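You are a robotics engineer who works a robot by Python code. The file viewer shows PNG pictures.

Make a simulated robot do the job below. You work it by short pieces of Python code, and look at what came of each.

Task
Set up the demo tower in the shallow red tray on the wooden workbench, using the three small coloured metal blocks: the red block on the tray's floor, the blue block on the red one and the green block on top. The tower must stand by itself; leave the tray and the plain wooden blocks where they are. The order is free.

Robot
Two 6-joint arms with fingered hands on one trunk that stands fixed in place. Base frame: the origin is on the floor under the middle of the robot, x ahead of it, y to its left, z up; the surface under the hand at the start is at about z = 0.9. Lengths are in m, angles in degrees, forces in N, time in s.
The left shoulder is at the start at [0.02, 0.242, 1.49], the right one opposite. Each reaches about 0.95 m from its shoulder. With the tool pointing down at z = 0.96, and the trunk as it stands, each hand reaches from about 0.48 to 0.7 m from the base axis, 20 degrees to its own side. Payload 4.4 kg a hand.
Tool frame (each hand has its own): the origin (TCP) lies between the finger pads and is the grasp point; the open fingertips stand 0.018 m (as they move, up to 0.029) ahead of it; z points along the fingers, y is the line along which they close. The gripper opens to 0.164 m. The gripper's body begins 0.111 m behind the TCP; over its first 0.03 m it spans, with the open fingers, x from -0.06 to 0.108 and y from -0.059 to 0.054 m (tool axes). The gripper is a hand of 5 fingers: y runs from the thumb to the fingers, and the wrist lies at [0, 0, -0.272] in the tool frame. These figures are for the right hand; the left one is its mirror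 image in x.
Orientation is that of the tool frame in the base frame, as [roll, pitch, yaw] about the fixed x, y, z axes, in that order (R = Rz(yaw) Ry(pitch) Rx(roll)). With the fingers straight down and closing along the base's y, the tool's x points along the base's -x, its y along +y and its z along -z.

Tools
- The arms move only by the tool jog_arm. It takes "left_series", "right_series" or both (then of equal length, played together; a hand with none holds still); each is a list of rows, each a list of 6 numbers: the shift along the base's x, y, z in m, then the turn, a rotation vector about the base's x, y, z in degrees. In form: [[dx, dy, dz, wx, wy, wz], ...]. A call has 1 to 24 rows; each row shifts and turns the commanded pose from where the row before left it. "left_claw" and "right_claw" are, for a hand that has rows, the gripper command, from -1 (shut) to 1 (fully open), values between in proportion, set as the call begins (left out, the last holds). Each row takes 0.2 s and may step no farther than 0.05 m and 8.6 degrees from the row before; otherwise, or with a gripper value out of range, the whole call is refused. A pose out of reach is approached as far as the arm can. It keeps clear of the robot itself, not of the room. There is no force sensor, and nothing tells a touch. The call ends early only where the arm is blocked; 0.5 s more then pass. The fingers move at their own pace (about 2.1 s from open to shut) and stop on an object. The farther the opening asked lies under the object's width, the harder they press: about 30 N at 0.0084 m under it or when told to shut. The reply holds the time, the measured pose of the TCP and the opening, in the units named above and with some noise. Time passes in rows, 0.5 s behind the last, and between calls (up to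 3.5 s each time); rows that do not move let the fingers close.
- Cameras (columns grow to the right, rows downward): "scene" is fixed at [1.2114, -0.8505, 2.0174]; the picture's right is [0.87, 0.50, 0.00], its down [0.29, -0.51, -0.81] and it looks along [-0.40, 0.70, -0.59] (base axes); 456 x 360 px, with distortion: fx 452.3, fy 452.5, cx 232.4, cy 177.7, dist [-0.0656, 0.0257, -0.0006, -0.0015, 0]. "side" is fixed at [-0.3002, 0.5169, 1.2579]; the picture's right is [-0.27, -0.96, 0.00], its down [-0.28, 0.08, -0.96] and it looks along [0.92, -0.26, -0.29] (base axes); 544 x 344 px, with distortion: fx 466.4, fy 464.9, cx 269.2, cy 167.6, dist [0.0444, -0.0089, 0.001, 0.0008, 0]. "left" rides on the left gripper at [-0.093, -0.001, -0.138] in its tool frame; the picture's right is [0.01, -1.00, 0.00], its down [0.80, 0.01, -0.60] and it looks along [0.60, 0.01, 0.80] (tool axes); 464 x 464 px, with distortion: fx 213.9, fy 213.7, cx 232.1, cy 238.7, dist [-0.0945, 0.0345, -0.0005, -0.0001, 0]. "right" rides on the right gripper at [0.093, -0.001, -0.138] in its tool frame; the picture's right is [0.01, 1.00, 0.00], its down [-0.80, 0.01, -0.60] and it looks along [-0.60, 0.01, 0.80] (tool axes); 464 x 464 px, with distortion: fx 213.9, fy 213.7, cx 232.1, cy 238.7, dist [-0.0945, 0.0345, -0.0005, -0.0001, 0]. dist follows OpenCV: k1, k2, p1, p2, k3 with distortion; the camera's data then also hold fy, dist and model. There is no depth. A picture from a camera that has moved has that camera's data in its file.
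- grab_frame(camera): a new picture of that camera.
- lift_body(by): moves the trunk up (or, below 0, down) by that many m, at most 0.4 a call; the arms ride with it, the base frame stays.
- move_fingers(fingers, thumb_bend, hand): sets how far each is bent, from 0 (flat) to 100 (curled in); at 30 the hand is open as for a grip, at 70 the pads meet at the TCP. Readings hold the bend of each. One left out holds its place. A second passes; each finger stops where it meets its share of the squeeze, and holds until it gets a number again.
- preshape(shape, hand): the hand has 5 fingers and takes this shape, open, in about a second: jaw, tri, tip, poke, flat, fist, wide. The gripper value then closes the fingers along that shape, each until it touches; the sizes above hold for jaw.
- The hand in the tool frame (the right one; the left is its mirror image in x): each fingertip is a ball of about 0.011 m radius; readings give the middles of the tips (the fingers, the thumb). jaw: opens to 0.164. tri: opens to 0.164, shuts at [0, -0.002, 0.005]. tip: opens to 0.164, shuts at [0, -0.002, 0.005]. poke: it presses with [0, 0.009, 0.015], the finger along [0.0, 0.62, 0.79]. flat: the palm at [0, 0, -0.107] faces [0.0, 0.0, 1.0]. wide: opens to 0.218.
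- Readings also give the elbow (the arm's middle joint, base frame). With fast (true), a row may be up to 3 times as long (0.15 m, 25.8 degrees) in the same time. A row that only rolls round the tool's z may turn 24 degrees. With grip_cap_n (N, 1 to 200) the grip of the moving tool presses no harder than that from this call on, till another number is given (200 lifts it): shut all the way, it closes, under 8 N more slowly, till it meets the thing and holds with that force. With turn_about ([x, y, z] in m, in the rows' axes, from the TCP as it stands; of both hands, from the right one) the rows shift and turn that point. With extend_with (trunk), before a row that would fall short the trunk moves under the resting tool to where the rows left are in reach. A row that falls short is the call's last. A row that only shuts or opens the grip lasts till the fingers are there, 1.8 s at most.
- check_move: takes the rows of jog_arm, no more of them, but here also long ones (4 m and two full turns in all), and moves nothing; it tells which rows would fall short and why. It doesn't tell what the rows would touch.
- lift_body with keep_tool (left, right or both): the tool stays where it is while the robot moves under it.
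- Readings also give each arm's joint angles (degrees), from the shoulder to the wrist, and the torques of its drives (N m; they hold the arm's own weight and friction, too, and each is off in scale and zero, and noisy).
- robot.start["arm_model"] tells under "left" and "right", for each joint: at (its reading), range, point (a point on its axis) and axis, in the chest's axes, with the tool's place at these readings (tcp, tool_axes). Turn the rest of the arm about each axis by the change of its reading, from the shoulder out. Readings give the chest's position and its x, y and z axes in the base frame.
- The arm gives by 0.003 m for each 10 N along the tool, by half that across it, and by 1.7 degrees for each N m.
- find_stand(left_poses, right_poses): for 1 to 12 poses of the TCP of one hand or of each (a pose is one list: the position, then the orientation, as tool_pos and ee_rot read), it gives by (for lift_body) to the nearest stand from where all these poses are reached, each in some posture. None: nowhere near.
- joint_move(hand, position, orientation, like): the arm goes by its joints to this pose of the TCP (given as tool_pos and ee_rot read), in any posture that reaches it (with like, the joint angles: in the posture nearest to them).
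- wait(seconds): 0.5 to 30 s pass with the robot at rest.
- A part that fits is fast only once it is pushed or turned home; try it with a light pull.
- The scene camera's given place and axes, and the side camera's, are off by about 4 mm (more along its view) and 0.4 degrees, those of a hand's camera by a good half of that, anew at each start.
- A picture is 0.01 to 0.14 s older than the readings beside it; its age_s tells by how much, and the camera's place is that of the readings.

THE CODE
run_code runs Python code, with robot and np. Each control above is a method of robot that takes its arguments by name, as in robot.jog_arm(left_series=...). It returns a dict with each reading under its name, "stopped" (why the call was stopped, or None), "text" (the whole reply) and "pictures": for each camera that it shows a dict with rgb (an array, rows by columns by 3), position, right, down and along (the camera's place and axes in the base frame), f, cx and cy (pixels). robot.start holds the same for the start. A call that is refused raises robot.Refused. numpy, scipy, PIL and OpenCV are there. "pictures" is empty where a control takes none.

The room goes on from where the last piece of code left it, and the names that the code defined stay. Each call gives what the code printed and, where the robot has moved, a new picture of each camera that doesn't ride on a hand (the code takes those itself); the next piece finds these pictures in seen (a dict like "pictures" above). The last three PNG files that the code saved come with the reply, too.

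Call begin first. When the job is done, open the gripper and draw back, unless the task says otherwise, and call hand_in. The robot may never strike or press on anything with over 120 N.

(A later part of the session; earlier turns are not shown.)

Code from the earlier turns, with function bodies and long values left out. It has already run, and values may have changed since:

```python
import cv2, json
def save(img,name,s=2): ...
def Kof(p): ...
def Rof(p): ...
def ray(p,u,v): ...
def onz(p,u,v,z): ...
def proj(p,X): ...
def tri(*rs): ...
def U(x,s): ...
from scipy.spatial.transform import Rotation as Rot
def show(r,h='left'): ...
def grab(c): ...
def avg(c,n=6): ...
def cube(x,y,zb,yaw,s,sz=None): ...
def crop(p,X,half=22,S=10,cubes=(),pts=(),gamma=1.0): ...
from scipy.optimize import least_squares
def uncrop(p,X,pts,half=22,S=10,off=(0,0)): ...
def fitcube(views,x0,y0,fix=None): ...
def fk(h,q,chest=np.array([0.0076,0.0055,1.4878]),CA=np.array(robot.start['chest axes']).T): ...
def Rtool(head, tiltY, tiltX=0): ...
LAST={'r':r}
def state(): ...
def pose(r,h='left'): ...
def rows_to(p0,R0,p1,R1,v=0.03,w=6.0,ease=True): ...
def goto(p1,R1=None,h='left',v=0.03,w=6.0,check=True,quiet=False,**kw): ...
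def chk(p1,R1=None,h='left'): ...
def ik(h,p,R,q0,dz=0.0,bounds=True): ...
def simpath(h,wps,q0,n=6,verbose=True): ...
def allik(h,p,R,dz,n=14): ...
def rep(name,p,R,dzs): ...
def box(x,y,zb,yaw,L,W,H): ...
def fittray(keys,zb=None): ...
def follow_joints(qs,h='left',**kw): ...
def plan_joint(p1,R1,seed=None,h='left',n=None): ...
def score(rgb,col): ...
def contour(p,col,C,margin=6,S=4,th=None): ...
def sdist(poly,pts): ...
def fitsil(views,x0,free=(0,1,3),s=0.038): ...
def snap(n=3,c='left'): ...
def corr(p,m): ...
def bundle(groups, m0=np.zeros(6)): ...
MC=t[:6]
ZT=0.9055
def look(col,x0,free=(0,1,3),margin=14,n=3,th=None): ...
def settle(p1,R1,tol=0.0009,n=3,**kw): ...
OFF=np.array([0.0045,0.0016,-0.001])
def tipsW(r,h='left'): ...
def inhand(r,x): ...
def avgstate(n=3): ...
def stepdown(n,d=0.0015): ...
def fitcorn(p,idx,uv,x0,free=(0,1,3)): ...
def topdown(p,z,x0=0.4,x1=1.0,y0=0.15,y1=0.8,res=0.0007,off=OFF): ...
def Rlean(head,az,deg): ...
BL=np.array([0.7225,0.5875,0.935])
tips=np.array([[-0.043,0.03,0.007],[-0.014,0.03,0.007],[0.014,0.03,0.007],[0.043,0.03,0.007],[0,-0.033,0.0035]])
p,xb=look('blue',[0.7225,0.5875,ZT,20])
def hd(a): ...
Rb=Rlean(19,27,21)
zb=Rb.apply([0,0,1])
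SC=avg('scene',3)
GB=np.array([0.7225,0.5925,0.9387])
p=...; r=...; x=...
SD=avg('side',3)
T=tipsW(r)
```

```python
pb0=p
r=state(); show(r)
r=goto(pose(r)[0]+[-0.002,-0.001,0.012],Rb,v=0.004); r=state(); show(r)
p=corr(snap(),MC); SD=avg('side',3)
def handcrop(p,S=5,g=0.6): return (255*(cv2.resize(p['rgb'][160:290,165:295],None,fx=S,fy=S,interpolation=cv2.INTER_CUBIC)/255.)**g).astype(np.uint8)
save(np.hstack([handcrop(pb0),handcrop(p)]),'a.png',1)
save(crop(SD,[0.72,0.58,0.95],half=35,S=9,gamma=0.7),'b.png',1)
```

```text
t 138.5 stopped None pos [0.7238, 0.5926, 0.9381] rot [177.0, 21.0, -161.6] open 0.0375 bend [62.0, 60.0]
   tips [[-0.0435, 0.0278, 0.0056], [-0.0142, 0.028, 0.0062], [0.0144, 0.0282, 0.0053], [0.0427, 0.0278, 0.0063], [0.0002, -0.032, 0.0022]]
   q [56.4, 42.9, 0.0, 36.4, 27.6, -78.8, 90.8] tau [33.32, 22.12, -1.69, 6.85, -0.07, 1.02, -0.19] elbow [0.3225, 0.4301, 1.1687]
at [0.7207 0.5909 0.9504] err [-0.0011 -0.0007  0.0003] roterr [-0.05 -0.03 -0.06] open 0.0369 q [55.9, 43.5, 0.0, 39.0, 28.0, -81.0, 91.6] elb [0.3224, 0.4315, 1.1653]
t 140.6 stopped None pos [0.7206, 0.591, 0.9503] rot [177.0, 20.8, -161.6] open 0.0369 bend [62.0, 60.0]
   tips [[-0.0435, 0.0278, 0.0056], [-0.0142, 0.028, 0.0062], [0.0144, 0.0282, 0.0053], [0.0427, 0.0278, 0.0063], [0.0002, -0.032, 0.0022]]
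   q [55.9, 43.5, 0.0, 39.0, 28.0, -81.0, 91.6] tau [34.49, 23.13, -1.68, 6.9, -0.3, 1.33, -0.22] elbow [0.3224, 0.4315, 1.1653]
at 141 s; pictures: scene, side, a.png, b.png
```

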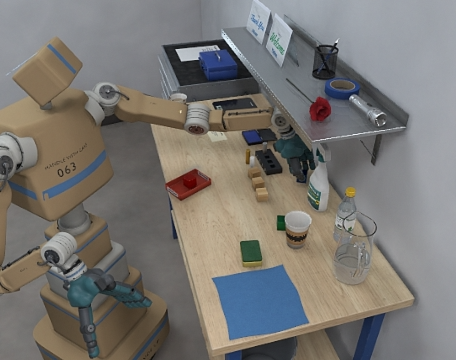

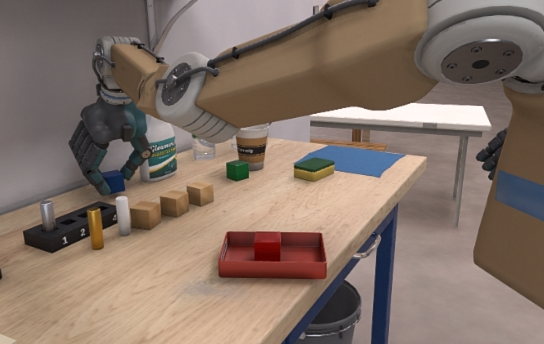

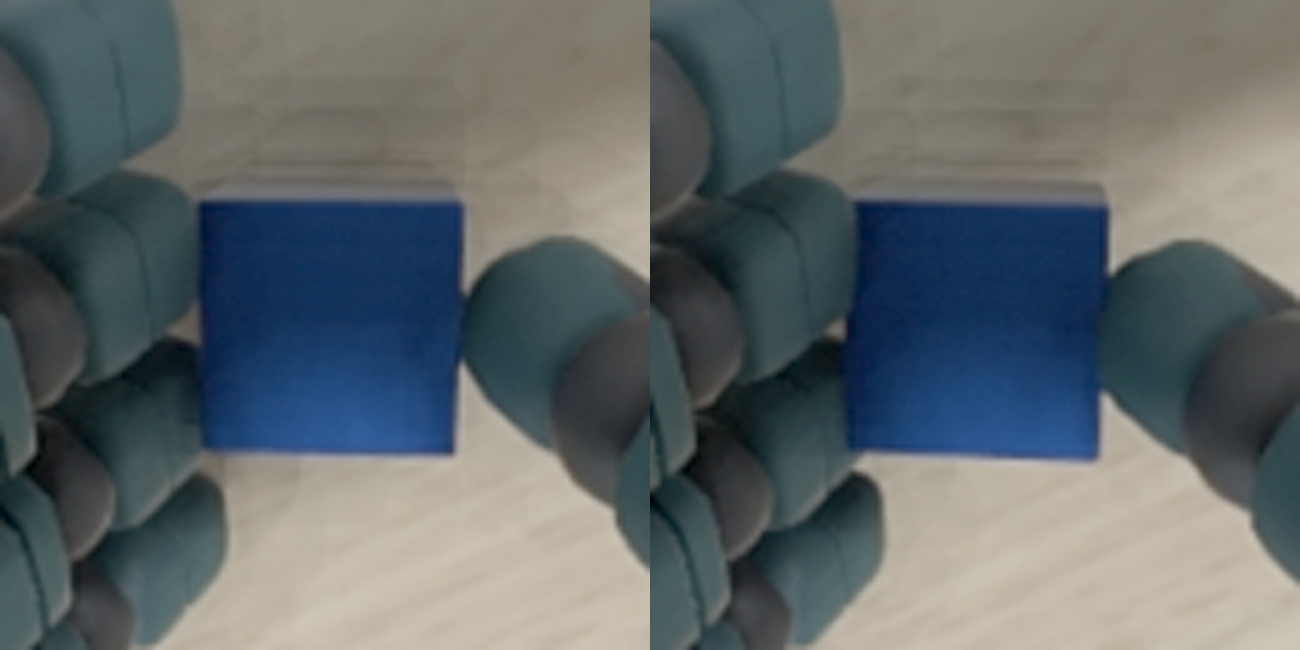

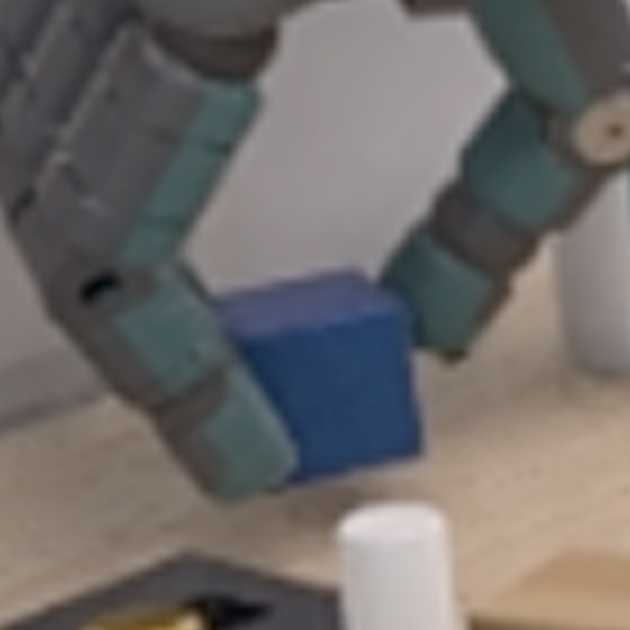

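```python
Rz=lambda a:Rot.from_euler('z',a,degrees=True)
Rbp=Rz(-36.1)*Rb
p0,R0=pose(r)
W=[(p0,R0,-0.23),([0.703,0.578,0.992],Rb,-0.23),([0.62,0.50,1.005],Rb,-0.23),([0.56,0.44,1.01],Rb,-0.23),([0.56,0.44,1.01],Rb,0),([0.336,0.343,1.02],Rbp,0),([0.336,0.343,0.98],Rbp,0)]
o=simpath('left',W,r['left_joint angles'],n=4)
r=goto([0.703,0.578,0.992],Rb,v=0.008)
r=goto([0.62,0.50,1.005],Rb,v=0.012); 
p=snap(1); print(r['left_opening'])
r=goto([0.58,0.455,1.01],Rb,v=0.012)
r=robot.lift_body(by=0.226,keep_tool='left'); LAST['r']=r; show(r); print(r['chest position'],r['trunk travel left (down, up)'])
p2=corr(snap(),MC); save(np.hstack([handcrop(p),handcrop(p2)]),'a.png',1)
```

```text
[0.703 0.578 0.992] -0.23 q [ 54.  45.   0.  49.  29. -90.  95.] worst 0.0 elbow [0.3125 0.446  1.1588] wrist [0.6162 0.5337 1.246 ]
[0.62  0.5   1.005] -0.23 q [  38.   47.    0.   86.   36. -106.  113.] worst 0.0 elbow [0.2487 0.478  1.0975] wrist [0.5332 0.4557 1.259 ]
[0.56 0.44 1.01] -0.23 q [  31.   46.    0.  105.   39. -114.  124.] worst 0.0 elbow [0.2213 0.4826 1.0728] wrist [0.4732 0.3957 1.264 ]
[0.56 0.44 1.01] 0 q [ 16.  29.   0.  92.  19. -88. 113.] worst 0.0 elbow [0.1524 0.4113 1.1979] wrist [0.4732 0.3957 1.264 ]
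[0.336 0.343 1.02 ] 0 q [-20.  34.   0. 133.  32. -86.  91.] worst 0.0 elbow [-0.0697  0.4415  1.2044] wrist [0.2398 0.3584 1.274 ]
[0.336 0.343 0.98 ] 0 q [-21.  28.   0. 128.  27. -82.  84.] worst 0.0 elbow [-0.0811  0.407   1.1869] wrist [0.2398 0.3584 1.234 ]
at [0.7037 0.5768 0.9918] err [ 0.0007 -0.0012 -0.0002] roterr [ 0.28  0.18 -0.22] open 0.0369 q [52.8, 45.6, 0.0, 51.8, 29.8, -90.2, 95.9] elb [0.3069, 0.4484, 1.1583]
at [0.6208 0.5005 1.0062] err [0.0008 0.0005 0.0012] roterr [-0.11  0.16  0.04] open 0.0369 q [37.2, 48.3, 0.0, 87.4, 37.8, -105.1, 113.8] elb [0.2419, 0.485, 1.1023]
0.0369
at [0.578  0.4538 1.0088] err [-0.002  -0.0012 -0.0012] roterr [-0.02  0.19  0.18] open 0.0372 q [32.5, 47.8, 0.0, 101.3, 39.7, -111.4, 122.2] elb [0.2231, 0.4825, 1.0875]
t 152.1 stopped None pos [0.5793, 0.4547, 1.0068] rot [176.9, 21.1, -161.6] open 0.0366 bend [62.0, 60.0]
   tips [[-0.0427, 0.027, 0.0058], [-0.0134, 0.0268, 0.0056], [0.0137, 0.0271, 0.0063], [0.0431, 0.0268, 0.0064], [0.0003, -0.0326, 0.0025]]
   q [17.8, 30.8, 0.0, 87.5, 20.4, -86.2, 112.0] tau [23.67, 18.64, -1.83, 6.95, -0.75, 0.97, -0.2] elbow [0.1602, 0.4156, 1.2058]
[0.006, 0.0001, 1.484] [-0.738, 0.004]
at 152 s; pictures: scene, side, a.png
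```

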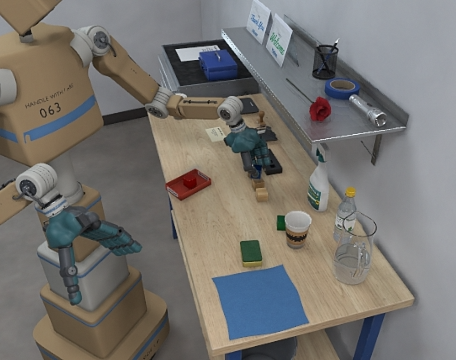

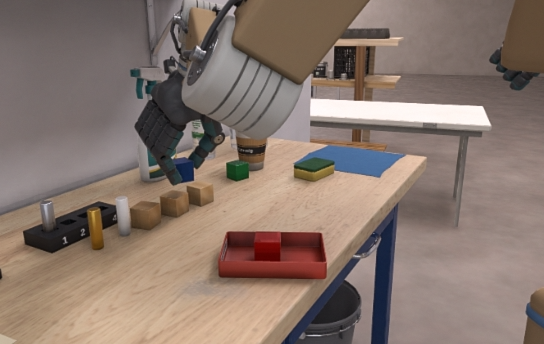

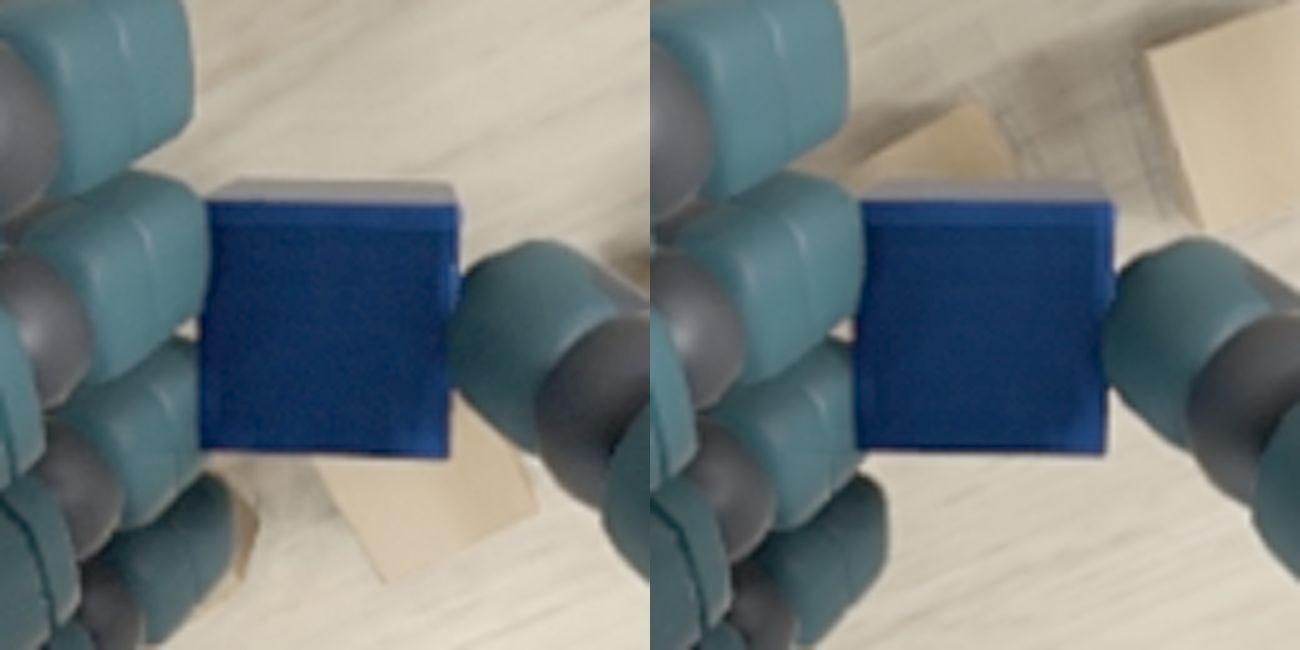

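```python
RC=np.array([0.3357,0.343,0])
pos=RC+0.065*hd(-17.5)+[0,0,1.015]
t=chk(pos,Rbp); print(t)
r=goto(pos,Rbp,v=0.015,w=3); r=state()
p=corr(snap(),MC); SD=avg('side',3); SC=avg('scene',3)
RB=cube(RC[0],RC[1],ZT+0.003,72.5,0.038)
save(crop(p,pose(r)[0]+[-0.025,0.008,-0.03],half=90,S=6,gamma=0.7),'a.png',1)
save(crop(SD,[0.336,0.335,0.96],half=64,S=7,gamma=0.7),'b.png',1)
pv=p; Xv=pose(r)[0]+[-0.025,0.008,-0.03]
```

```text
every row is in reach
left fingertips at the last pose, as now bent (base frame): [[0.445, 0.337, 1.027], [0.419, 0.345, 1.017], [0.394, 0.353, 1.007], [0.368, 0.361, 0.997], [0.389, 0.291, 1.012]]
at [0.3952 0.3256 1.0164] err [-0.0025  0.0021  0.0014] roterr [-0.08  0.22  0.21] open 0.0364 q [-9.2, 26.7, 0.0, 126.1, 27.4, -92.6, 86.9] elb [-0.0107, 0.405, 1.1692]
at 157 s; pictures: scene, side, a.png, b.png
```

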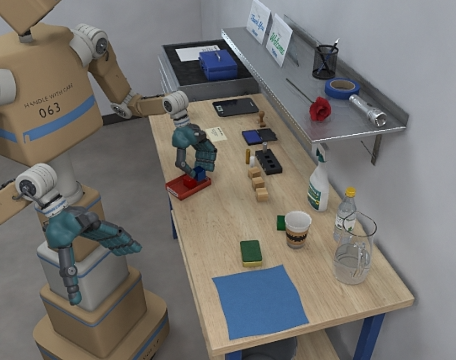

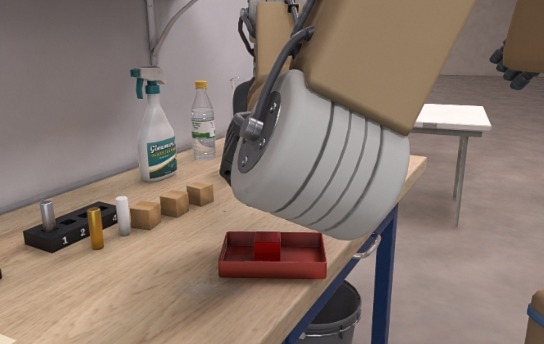

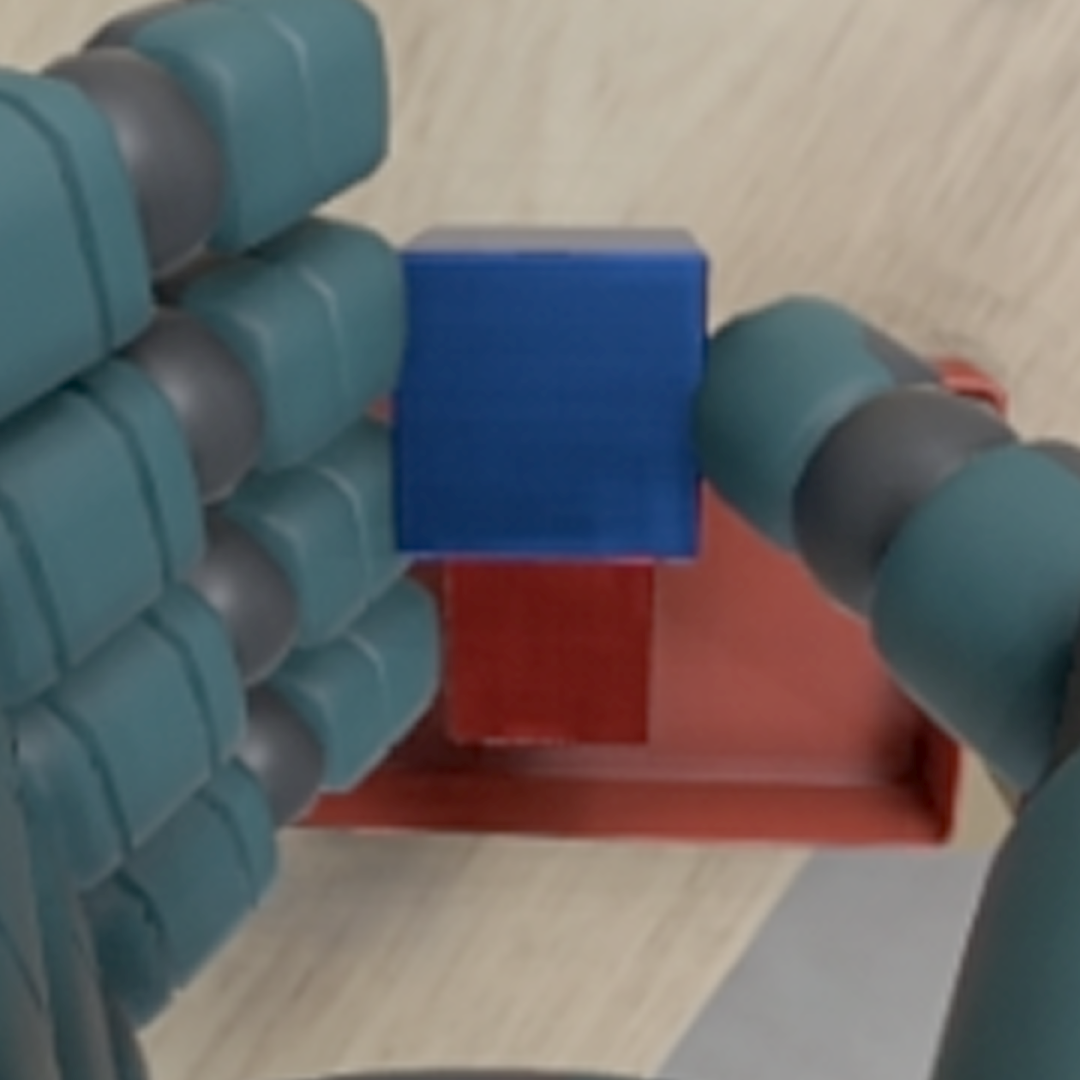

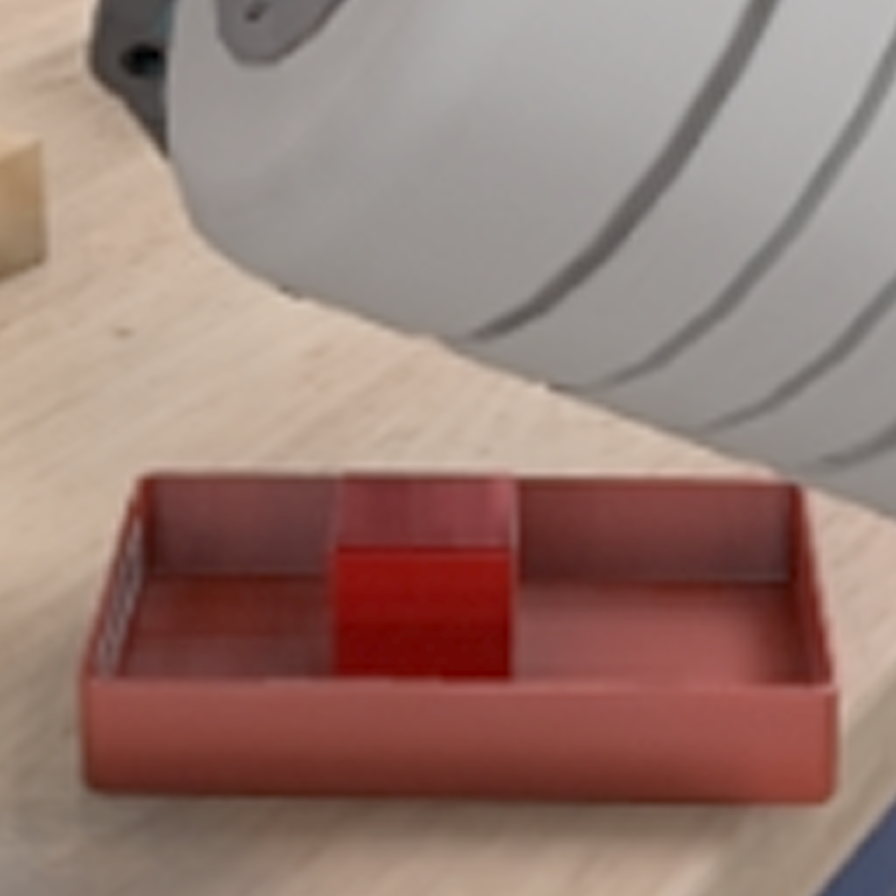

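```python
pp,Rn=pose(r)
zbot=ZT+pp[2]-0.9383
uvb=uncrop(pv,Xv,[(401,251),(709,253),(697,560),(398,555),(431,229),(688,229)],90,6)
fb=fitcorn(pv,None,uvb,[pp[0]+0.002,pp[1],zbot,-17.5]); print('blue',fb, fitcorn(pv,None,uvb,[pp[0]+0.002,pp[1],zbot,-17.5],free=(0,1,2,3)))
uvr=uncrop(pv,Xv,[(449,742),(649,744)],90,6)
fr=fitcorn(pv,None,uvr,[RC[0],RC[1],ZT+0.003,72.5],free=(0,1)); print('red',fr)
dB=fb[0][:2]-pp[:2]; print('blue minus tcp',dB,dB@hd(-17.5)[:2],dB@hd(72.5)[:2])
```

```text
blue (array([  0.3981,   0.3217,   0.9836, -17.2627]), np.float64(0.7022171098236739)) (array([  0.3985,   0.3215,   0.9859, -17.2581]), np.float64(0.6157169792756905))
red (array([ 0.3349,  0.3449,  0.9085, 72.5   ]), np.float64(0.7142644776396303))
blue minus tcp [ 0.0029 -0.0039] 0.003929097020921372 -0.002810199616450649
at 157 s; pictures: none, as the robot has not moved
```

```python
TPb=np.array([0.3325,0.3481])
r=goto([*TPb,1.005],Rbp,v=0.01)
r=goto([*TPb,0.987],Rbp,v=0.005); r=settle([*TPb,0.986],Rbp); show(r)
p=corr(snap(),MC); SD=avg('side',3); SC=avg('scene',6)
save(np.hstack([crop(SD,[0.333,0.341,0.95],half=40,S=8,gamma=0.7),crop(SC,[0.333,0.341,0.95],half=20,S=16,gamma=0.7)]),'b.png',1)
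save(crop(p,[0.335,0.344,0.95],half=70,S=6,gamma=0.7),'a.png',1)
```

```text
at [0.3342 0.3461 1.0053] err [ 0.0017 -0.002   0.0003] roterr [ 0.09 -0.15 -0.29] open 0.0364 q [-21.1, 34.1, 0.0, 131.3, 31.2, -83.2, 89.0] elb [-0.0797, 0.4363, 1.205]
at [0.3317 0.3482 0.9871] err [-0.0008  0.0001  0.0001] roterr [ 0.12 -0.05  0.21] open 0.0364 q [-21.9, 31.6, 0.0, 128.9, 29.4, -81.4, 86.7] elb [-0.0897, 0.419, 1.1995]
settled [0.3328 0.3482 0.9865] err [0.0003 0.0001 0.0005] rot [ 0.12 -0.05  0.21]
t 162.5 stopped None pos [0.3328, 0.3482, 0.9865] rot [176.8, 20.8, 162.5] open 0.0364 bend [63.0, 61.0]
   tips [[-0.0427, 0.027, 0.0058], [-0.0134, 0.0268, 0.0056], [0.0137, 0.0271, 0.0063], [0.0431, 0.0268, 0.0064], [0.0003, -0.0326, 0.0025]]
   q [-21.8, 31.5, 0.0, 128.6, 29.3, -81.3, 86.5] tau [5.18, 11.3, -1.71, 6.97, -0.16, 1.34, -0.23] elbow [-0.086, 0.4238, 1.1986]
at 163 s; pictures: scene, side, b.png, a.png
```

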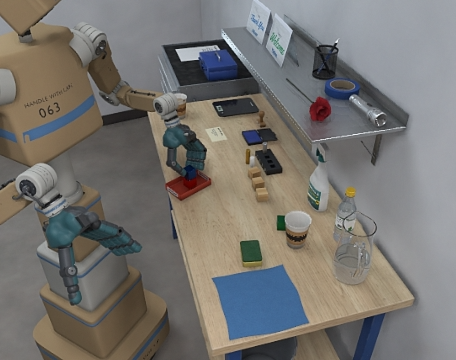

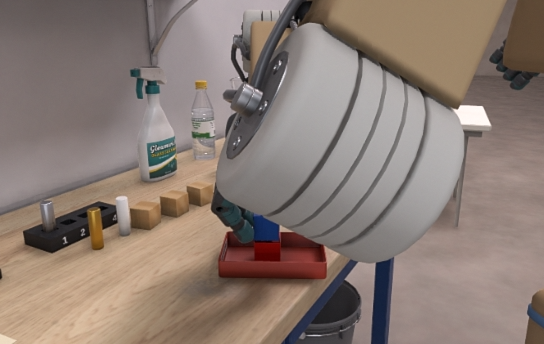

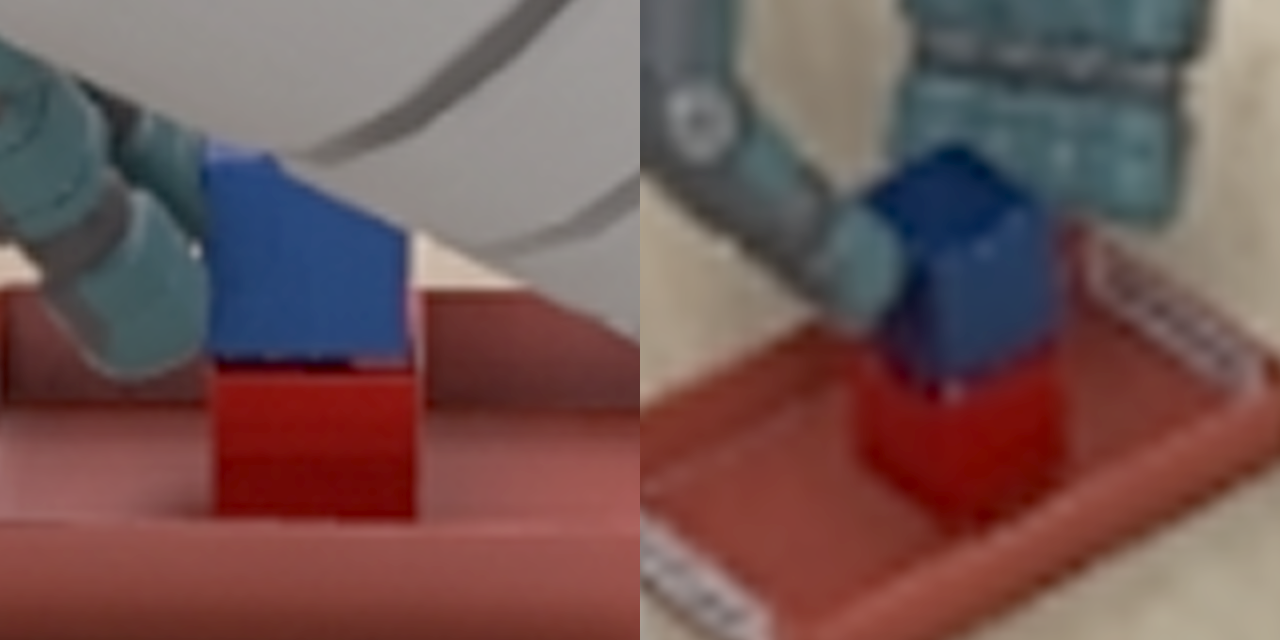

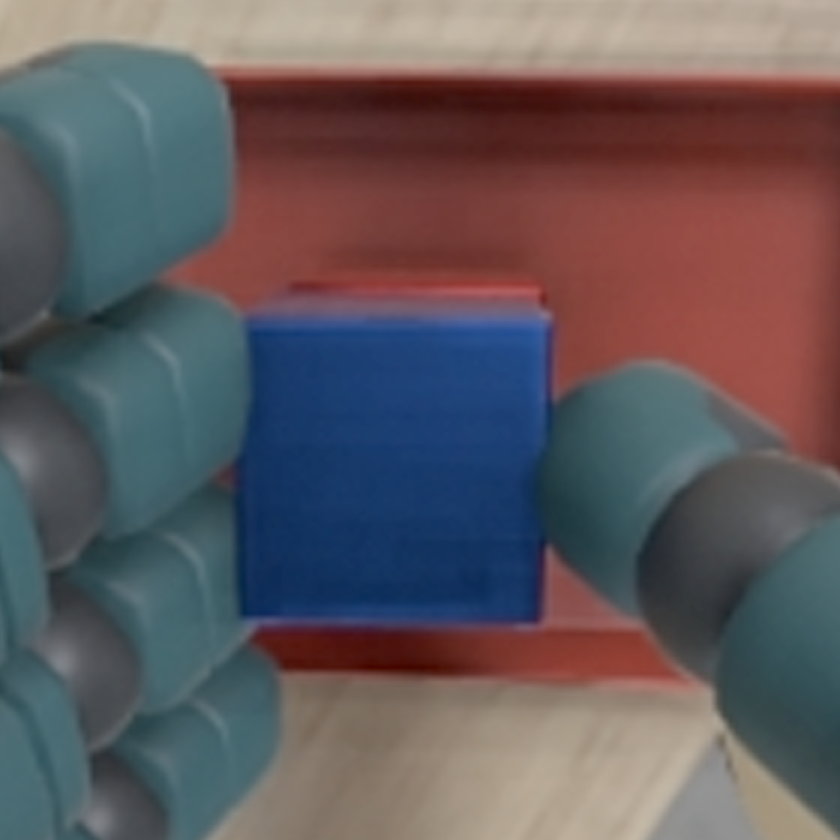

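```python
TPb=np.array([0.3336,0.3464])
def stepto(xy,zs):
    for z in zs:
        p0,_,_=avgstate(1); e=np.r_[(np.array(xy)-p0[:2])*0.5,z]
        r=robot.jog_arm(left_series=[list(np.r_[e/2,0,0,0])]*2); p,tau,r=avgstate(2)
        print(p,tau.round(2),r['left_opening'],r['left_ee_rot'])
    return r
r=stepto(TPb,[0,-0.001,-0.001])
p=corr(snap(),MC); SD=avg('side',3); SC=avg('scene',6)
save(np.hstack([crop(SD,[0.333,0.341,0.95],half=26,S=12,gamma=0.7),crop(p,[0.335,0.344,0.96],half=52,S=6,gamma=0.7)]),'b.png',1)
```

```text
[0.3336 0.3471 0.9855] [ 5.12 11.36 -1.76  6.86 -0.17  1.34 -0.24] 0.0364 [176.8, 20.8, 162.5]
[0.3322 0.3477 0.9843] [ 5.34 11.82 -1.72  6.93 -0.16  1.34 -0.26] 0.0364 [176.8, 20.8, 162.5]
[0.3328 0.3466 0.9835] [ 4.97 11.3  -1.78  6.9  -0.15  1.34 -0.25] 0.0363 [176.8, 20.8, 162.5]
at 169 s; pictures: scene, side, b.png
```

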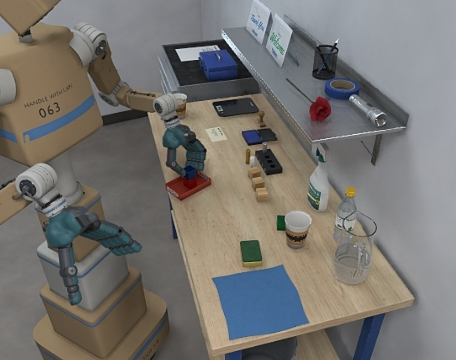

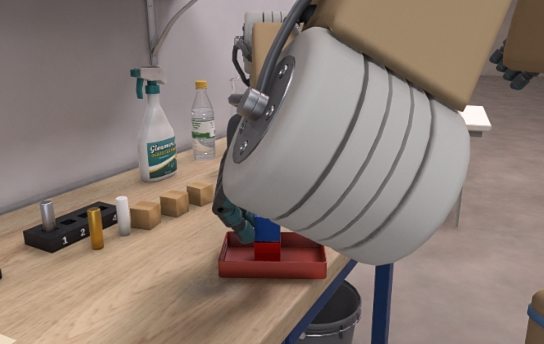

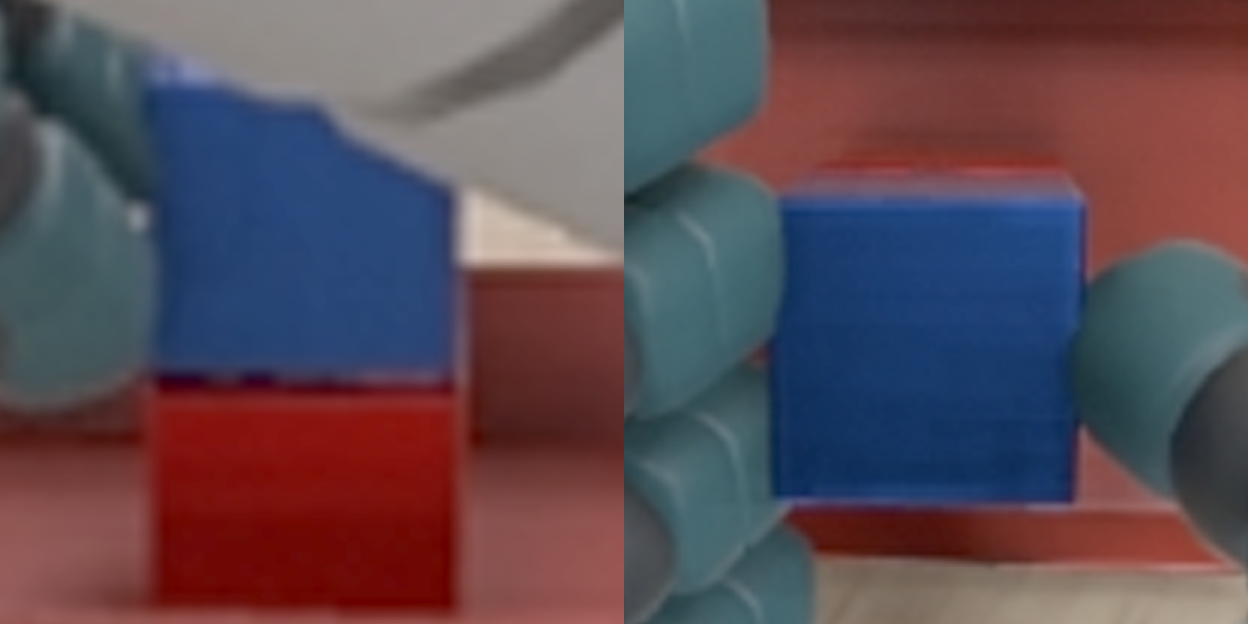

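```python
def touchdown(xy,n=6,d=0.001,drop=0.55):
    p,tau0,_=avgstate(3); print(p,tau0.round(2))
    for i in range(n):
        e=np.r_[(np.array(xy)-p[:2])*0.4,-d]
        r=robot.jog_arm(left_series=[list(np.r_[e/2,0,0,0])]*2); p,tau,r=avgstate(2)
        print(p,tau.round(2),r['left_opening'],r['left_ee_rot'])
        if tau0[3]-tau[3]>drop: print('contact'); break
    return r
r=touchdown(TPb)
p=corr(snap(),MC); SD=avg('side',3)
save(np.hstack([crop(SD,[0.333,0.341,0.95],half=26,S=12,gamma=0.7),crop(p,[0.335,0.344,0.96],half=52,S=6,gamma=0.7)]),'b.png',1)
```

```text
[0.3328 0.3467 0.9834] [ 5.2  11.74 -1.72  6.92 -0.14  1.34 -0.24]
[0.3326 0.3453 0.9839] [ 4.98 12.18 -1.76  6.89 -0.16  1.32 -0.24] 0.0363 [176.8, 20.8, 162.5]
[0.3346 0.3463 0.9825] [ 3.14 11.44 -1.73  5.26 -0.22  0.79 -0.26] 0.0365 [177.0, 20.9, 162.5]
contact
at 174 s; pictures: scene, side, b.png
```

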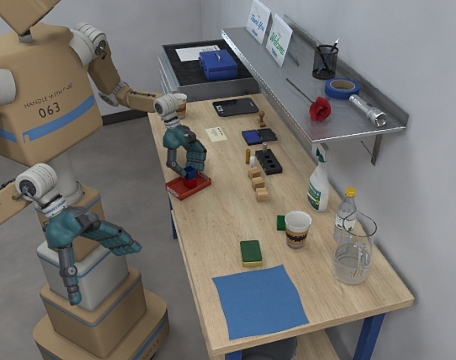

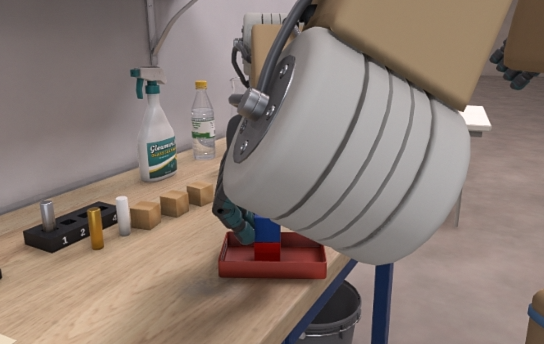

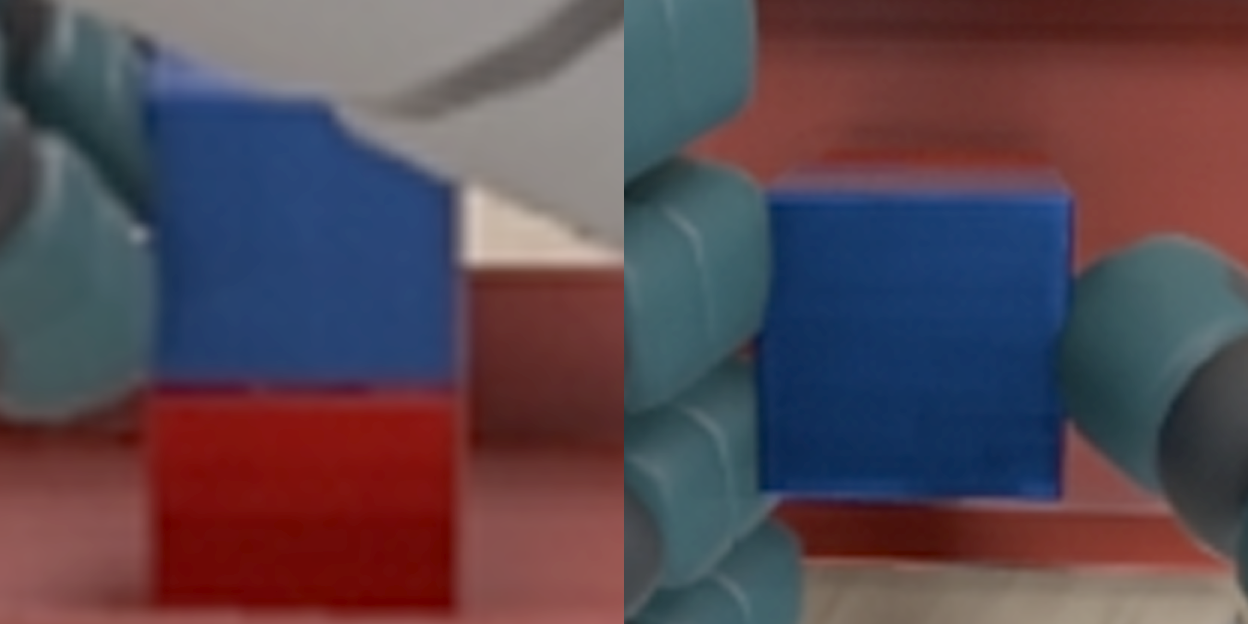

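```python
r=robot.jog_arm(left_series=[[0]*6],left_claw=-0.42); r=state()
r=robot.jog_arm(left_series=[[0]*6],left_claw=-0.22); r=state(); show(r)
r=goto(pose(r)[0]+[0,0,0.065],Rbp,v=0.008); r=state()
p=corr(snap(),MC); SD=avg('side',3); SC=avg('scene',6)
save(np.hstack([crop(SD,[0.333,0.341,0.95],half=40,S=8,gamma=0.7),crop(SC,[0.333,0.341,0.95],half=20,S=16,gamma=0.7)]),'b.png',1)
xB=fitsil([(p,contour(p,'blue',cube(0.336,0.343,ZT+0.041,72.5,0.038),margin=10))],[0.336,0.343,ZT+0.041,72.5]); print(xB)
save(crop(p,[0.335,0.344,0.95],half=70,S=6,gamma=0.7,cubes=[cube(*xB[0])]),'a.png',1)
```

```text
t 177.1 stopped None pos [0.3336, 0.3479, 0.9815] rot [176.9, 20.8, 162.6] open 0.0638 bend [54.0, 54.0]
   tips [[-0.0429, 0.0433, 0.0057], [-0.0144, 0.0429, 0.0064], [0.0139, 0.0428, 0.0059], [0.0433, 0.0426, 0.0057], [-0.0002, -0.0462, 0.0031]]
   q [-21.7, 30.6, 0.0, 128.0, 28.9, -81.0, 85.7] tau [4.56, 11.48, -1.78, 6.57, -0.21, 1.11, -0.26] elbow [-0.0865, 0.4196, 1.1938]
at [0.3347 0.3456 1.0468] err [ 0.0011 -0.0023  0.0003] roterr [-0.06  0.   -0.36] open 0.0638 q [-19.3, 42.7, 0.0, 136.2, 37.2, -85.7, 97.3] elb [-0.0659, 0.4788, 1.2329]
(array([ 0.3337,  0.3455,  0.9465, 72.1047,  0.038 ]), array([0.54]), 0.28)
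at 180 s; pictures: scene, side, b.png, a.png
```

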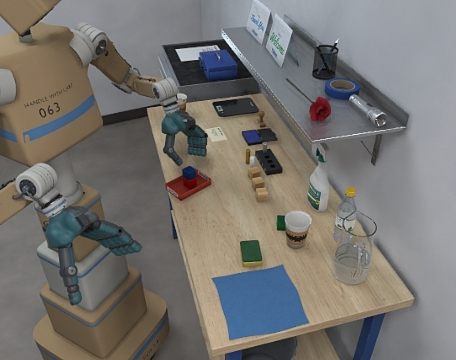

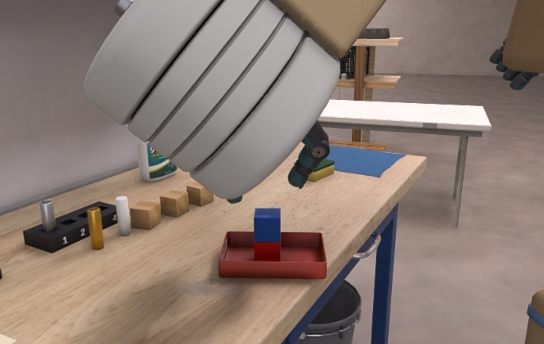

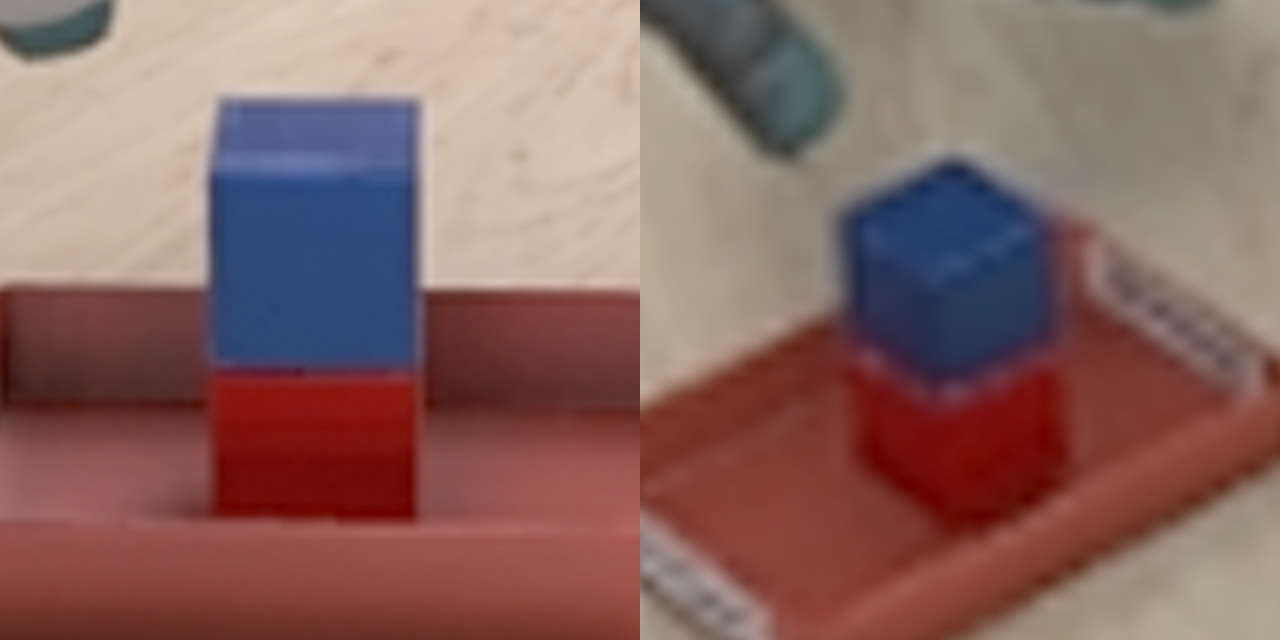

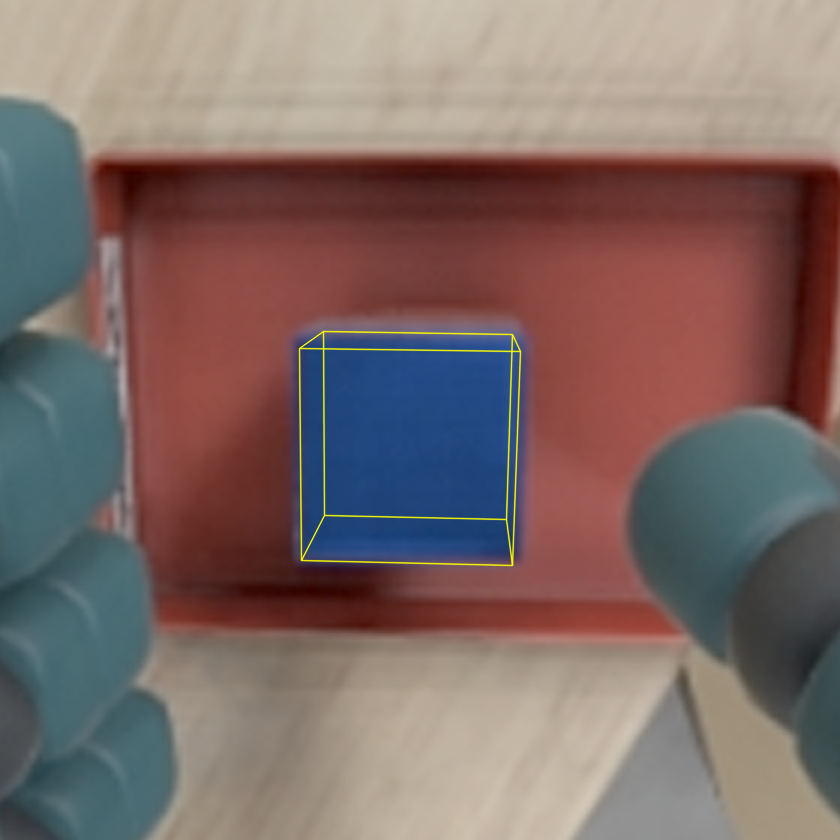

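```python
# thumb knuckle from the hand camera
def toolpt(p,r,u,v,x):
    pp,R=pose(r); o_,d_=ray(p,u,v); o_=R.inv().apply(o_-pp); d_=R.inv().apply(d_); return o_+d_*(x-o_[0])/d_[0]
for nm,u,v in [('disc .0656',738,526),('disc .059',728,524)]:
    print(nm,toolpt(p,r,U(u,2),U(v,2),-0.018))
CUP=np.array([0.843,0.248])
def cupclear(W,rad):
    rr=np.hypot(W[:,0]-CUP[0],W[:,1]-CUP[1]); z=W[:,2]
    zc=np.clip(z,ZT,1.014); rc=0.031+(0.045-0.031)*(zc-ZT)/(1.014-ZT)
    return (np.hypot(np.maximum(rr-rc,0),z-zc)-rad)
def handmodel(op):
    tip=np.array([0,-(op/2+0.0135),0.003]); kn=np.array([0,-0.069-(op-0.04)*0.3,-0.058]); ba=np.array([0,-0.035,-0.115])
    S=[];Rd=[]
    for t in np.linspace(0,1,8): S.append(tip*(1-t)+kn*t); Rd.append(0.014+0.008*t*t)
    for t in np.linspace(0,1,6)[1:]: S.append(kn*(1-t)+ba*t); Rd.append(0.021)
    for x in (-0.044,0,0.044): S.append([x,-0.039,-0.13]); Rd.append(0.024)
    S.append([-0.093,0,-0.138]); Rd.append(0.03)
    return np.array(S),np.array(Rd)
GC=np.array([0.767,0.302,0])
for h,az,dg in [(29.4,29.4,22),(29.4,37,22),(29.4,37,25),(22,25,20),(22,29,22),(15,20,18),(15,22,21),(10,15,18)]:
    R=Rlean(h,az,dg); th=R.apply(tips)[:,2]; z=ZT+0.013-th.min()
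    G=GC+[0,0,z]-0.005*hd(h)+0.004*hd(h+90)
    S,Rd=handmodel(0.054); c=cupclear(R.apply(S)+G,Rd)
    q,e,pts=ik('left',G,R,[55,17,0,52,11,-87,109],-0.2)
    print(h,az,dg,'heights',(th+z-ZT).round(3),'clear',c.min().round(4),c.argmin(),'q',q.round(0),round(e,2),pts[3].round(2))
```

```text
disc .0656 [-0.018  -0.0728 -0.0596]
disc .059 [-0.018  -0.0705 -0.0588]
29.4 29.4 22 heights [0.045 0.034 0.024 0.013 0.032] clear 0.0036 7 q [ 56.  15.   0.  52.   4. -89. 124.] 0.0 [0.35 0.28 1.13]
29.4 37 22 heights [0.045 0.034 0.024 0.013 0.029] clear 0.0028 7 q [ 58.  14.   0.  48.   1. -89. 124.] 0.0 [0.36 0.27 1.14]
29.4 37 25 heights [0.049 0.037 0.025 0.013 0.031] clear 0.0053 7 q [ 56.  13.   0.  53.  -2. -89. 125.] 0.0 [0.35 0.27 1.12]
22 25 20 heights [0.042 0.032 0.023 0.013 0.03 ] clear 0.0111 7 q [ 57.  16.   0.  50.   7. -88. 116.] 0.0 [0.36 0.29 1.13]
22 29 22 heights [0.045 0.034 0.024 0.013 0.029] clear 0.0125 7 q [ 56.  15.   0.  52.   4. -89. 117.] 0.0 [0.35 0.28 1.13]
15 20 18 heights [0.039 0.031 0.022 0.013 0.028] clear 0.018 7 q [ 58.  17.   0.  47.  11. -88. 109.] 0.0 [0.36 0.29 1.14]
15 22 21 heights [0.044 0.033 0.023 0.013 0.029] clear 0.0206 7 q [ 55.  17.   0.  52.   8. -88. 109.] 0.0 [0.35 0.29 1.13]
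10 15 18 heights [0.039 0.031 0.022 0.013 0.028] clear 0.0241 7 q [ 58.  18.   0.  48.  13. -88. 103.] 0.0 [0.36 0.3  1.14]
at 180 s; pictures: none, as the robot has not moved
```

```python
Rg=Rlean(19,25,21)
p0,R0=pose(r)
W=[(p0,R0,0),([0.50,0.33,1.05],Rlean(5,10,21),0),([0.68,0.29,1.01],Rg,0),([0.68,0.29,1.01],Rg,-0.07),([0.725,0.292,1.0],Rg,-0.07),([0.725,0.292,1.0],Rg,-0.15),([0.76,0.304,0.939],Rg,-0.15)]
o=simpath('left',W,r['left_joint angles'],n=4)
for pos,R in [([0.50,0.33,1.05],Rlean(5,10,21)),([0.68,0.29,1.01],Rg)]:
    t=chk(pos,R)
    if not t.startswith('every'): print(t); break
    r=goto(pos,R,v=0.018,w=4,left_claw=-0.29)
r=state(); p,xg=look('green',[0.767,0.302,ZT,29.4])
save(p['rgb'],'left.png',2)
```

```text
[0.5  0.33 1.05] 0 q [   9.   20.    0.  114.   15. -101.  104.] worst 0.0 elbow [0.1126 0.3615 1.1617] wrist [0.404 0.313 1.304]
[0.68 0.29 1.01] 0 q [ 36.  10.   0.  68.   1. -84. 115.] worst 0.0 elbow [0.268  0.281  1.2231] wrist [0.5917 0.2488 1.264 ]
[0.68 0.29 1.01] -0.07 q [ 39.  12.   0.  75.   3. -95. 115.] worst 0.0 elbow [0.2813 0.2893 1.1665] wrist [0.5917 0.2488 1.264 ]
[0.725 0.292 1.   ] -0.07 q [ 46.  13.   0.  60.   4. -86. 115.] worst 0.0 elbow [0.3146 0.2826 1.2014] wrist [0.6367 0.2508 1.254 ]
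[0.725 0.292 1.   ] -0.15 q [ 50.  15.   0.  66.   6. -97. 115.] worst 0.0 elbow [0.3304 0.2909 1.1441] wrist [0.6367 0.2508 1.254 ]
[0.76  0.304 0.939] -0.15 q [ 54.  15.   0.  47.   6. -82. 114.] worst 0.0 elbow [0.3455 0.2822 1.1656] wrist [0.6717 0.2628 1.193 ]
at [0.4986 0.3306 1.0484] err [-0.0014  0.0006 -0.0016] roterr [0.08 0.02 0.18] open 0.0588 q [8.6, 20.6, 0.0, 114.3, 16.0, -100.9, 104.7] elb [0.1066, 0.362, 1.1641]
at [0.6825 0.2915 1.013 ] err [0.0025 0.0015 0.003 ] roterr [-0.17 -0.08 -0.05] open 0.0588 q [35.8, 11.0, 0.0, 69.2, 1.7, -85.3, 114.9] elb [0.2608, 0.2831, 1.2238]
green (array([ 0.767 ,  0.302 ,  0.9055, 26.2818,  0.038 ]), array([0.96]), 0.2)
at 187 s; pictures: scene, side, left.png
```

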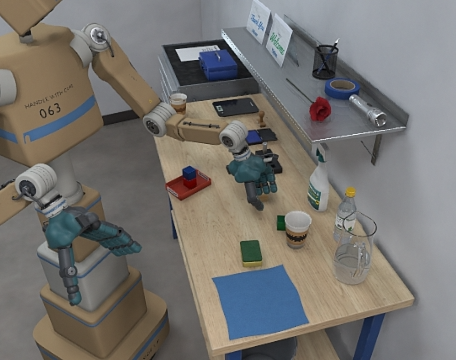

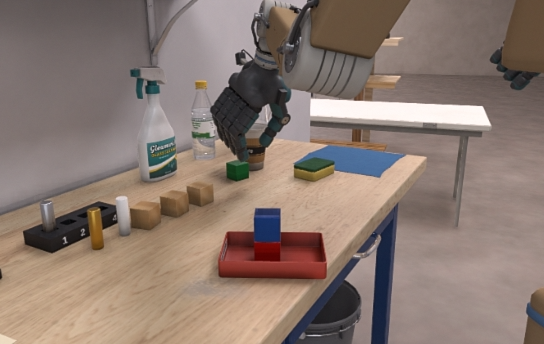

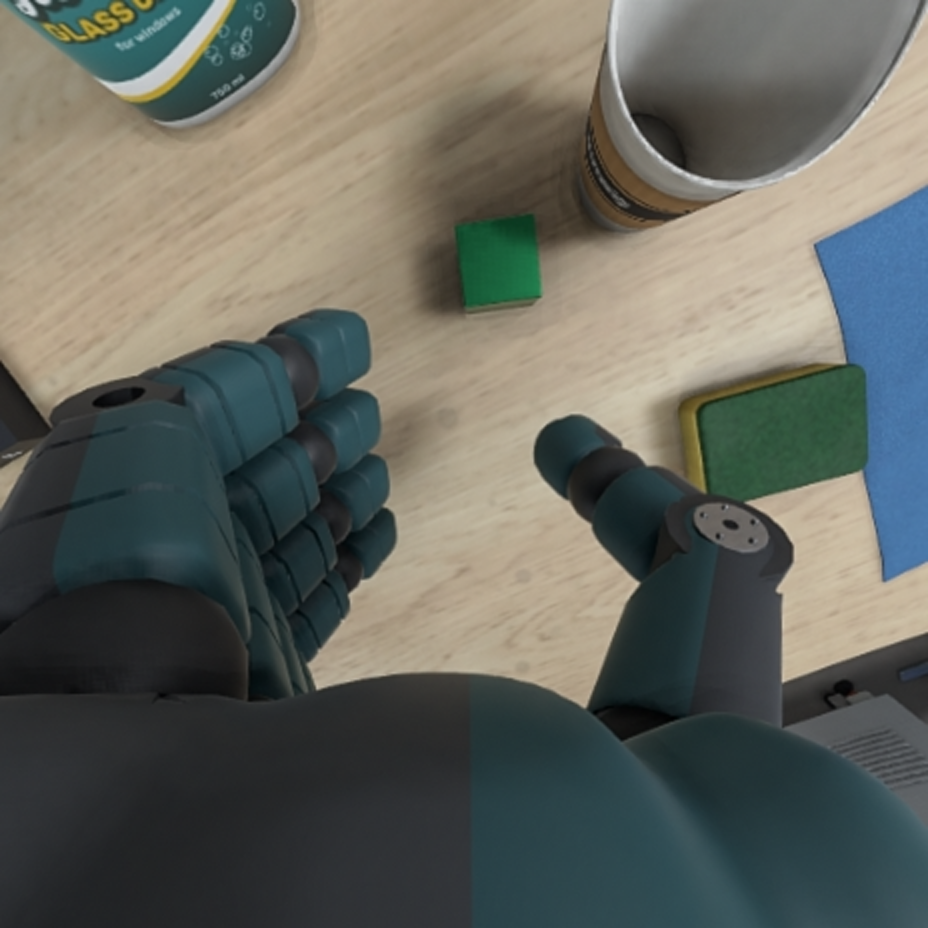

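```python
rim=np.array([onz(p,U(u,2),U(v,2),1.014) for u,v in [(609,10),(610,75),(630,130),(670,170),(735,189),(800,168),(860,115),(915,35)]])
s=least_squares(lambda t:np.hypot(rim[:,0]-t[0],rim[:,1]-t[1])-t[2],[0.84,0.25,0.045]); print('cup',s.x,s.fun)
uv=np.array([[U(u,2),U(v,2)] for u,v in [(455,225),(534,214),(542,297),(464,306)]])
print(fitcorn(p,None,uv,[0.767,0.302,ZT,27]))
r=robot.lift_body(by=-0.07,keep_tool='left'); LAST['r']=r; print(r['stopped'],r['left_elbow'])
r=goto([0.725,0.292,1.0],Rg,v=0.01)
r=robot.lift_body(by=-0.08,keep_tool='left'); LAST['r']=r; print(r['stopped'],r['left_elbow'],r['chest position'])
r=state(); p,xg=look('green',[0.767,0.302,ZT,27])
save(p['rgb'],'left.png',2); save(crop(p,[0.767,0.302,0.93],half=40,S=8,gamma=0.7,cubes=[cube(*xg)]),'a.png',1)
```

```text
cup [0.8434 0.2486 0.0453] [-0.0002 -0.0001  0.0003  0.0001  0.0002 -0.0003 -0.0005  0.0005]
(array([ 0.7669,  0.3017,  0.9055, 25.9353]), np.float64(0.5960555911878749))
None [0.2788, 0.2906, 1.1693]
at [0.7255 0.2921 0.9981] err [ 0.0005  0.0001 -0.0019] roterr [-0.2   0.02 -0.05] open 0.0588 q [45.4, 13.1, 0.0, 61.3, 4.0, -86.9, 114.9] elb [0.3073, 0.2801, 1.2]
None [0.3226, 0.2945, 1.1425] [0.0103, -0.0011, 1.3372]
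green (array([ 0.7678,  0.3022,  0.9055, 26.4721,  0.038 ]), array([0.96]), 0.1)
at 193 s; pictures: scene, side, left.png, a.png
```

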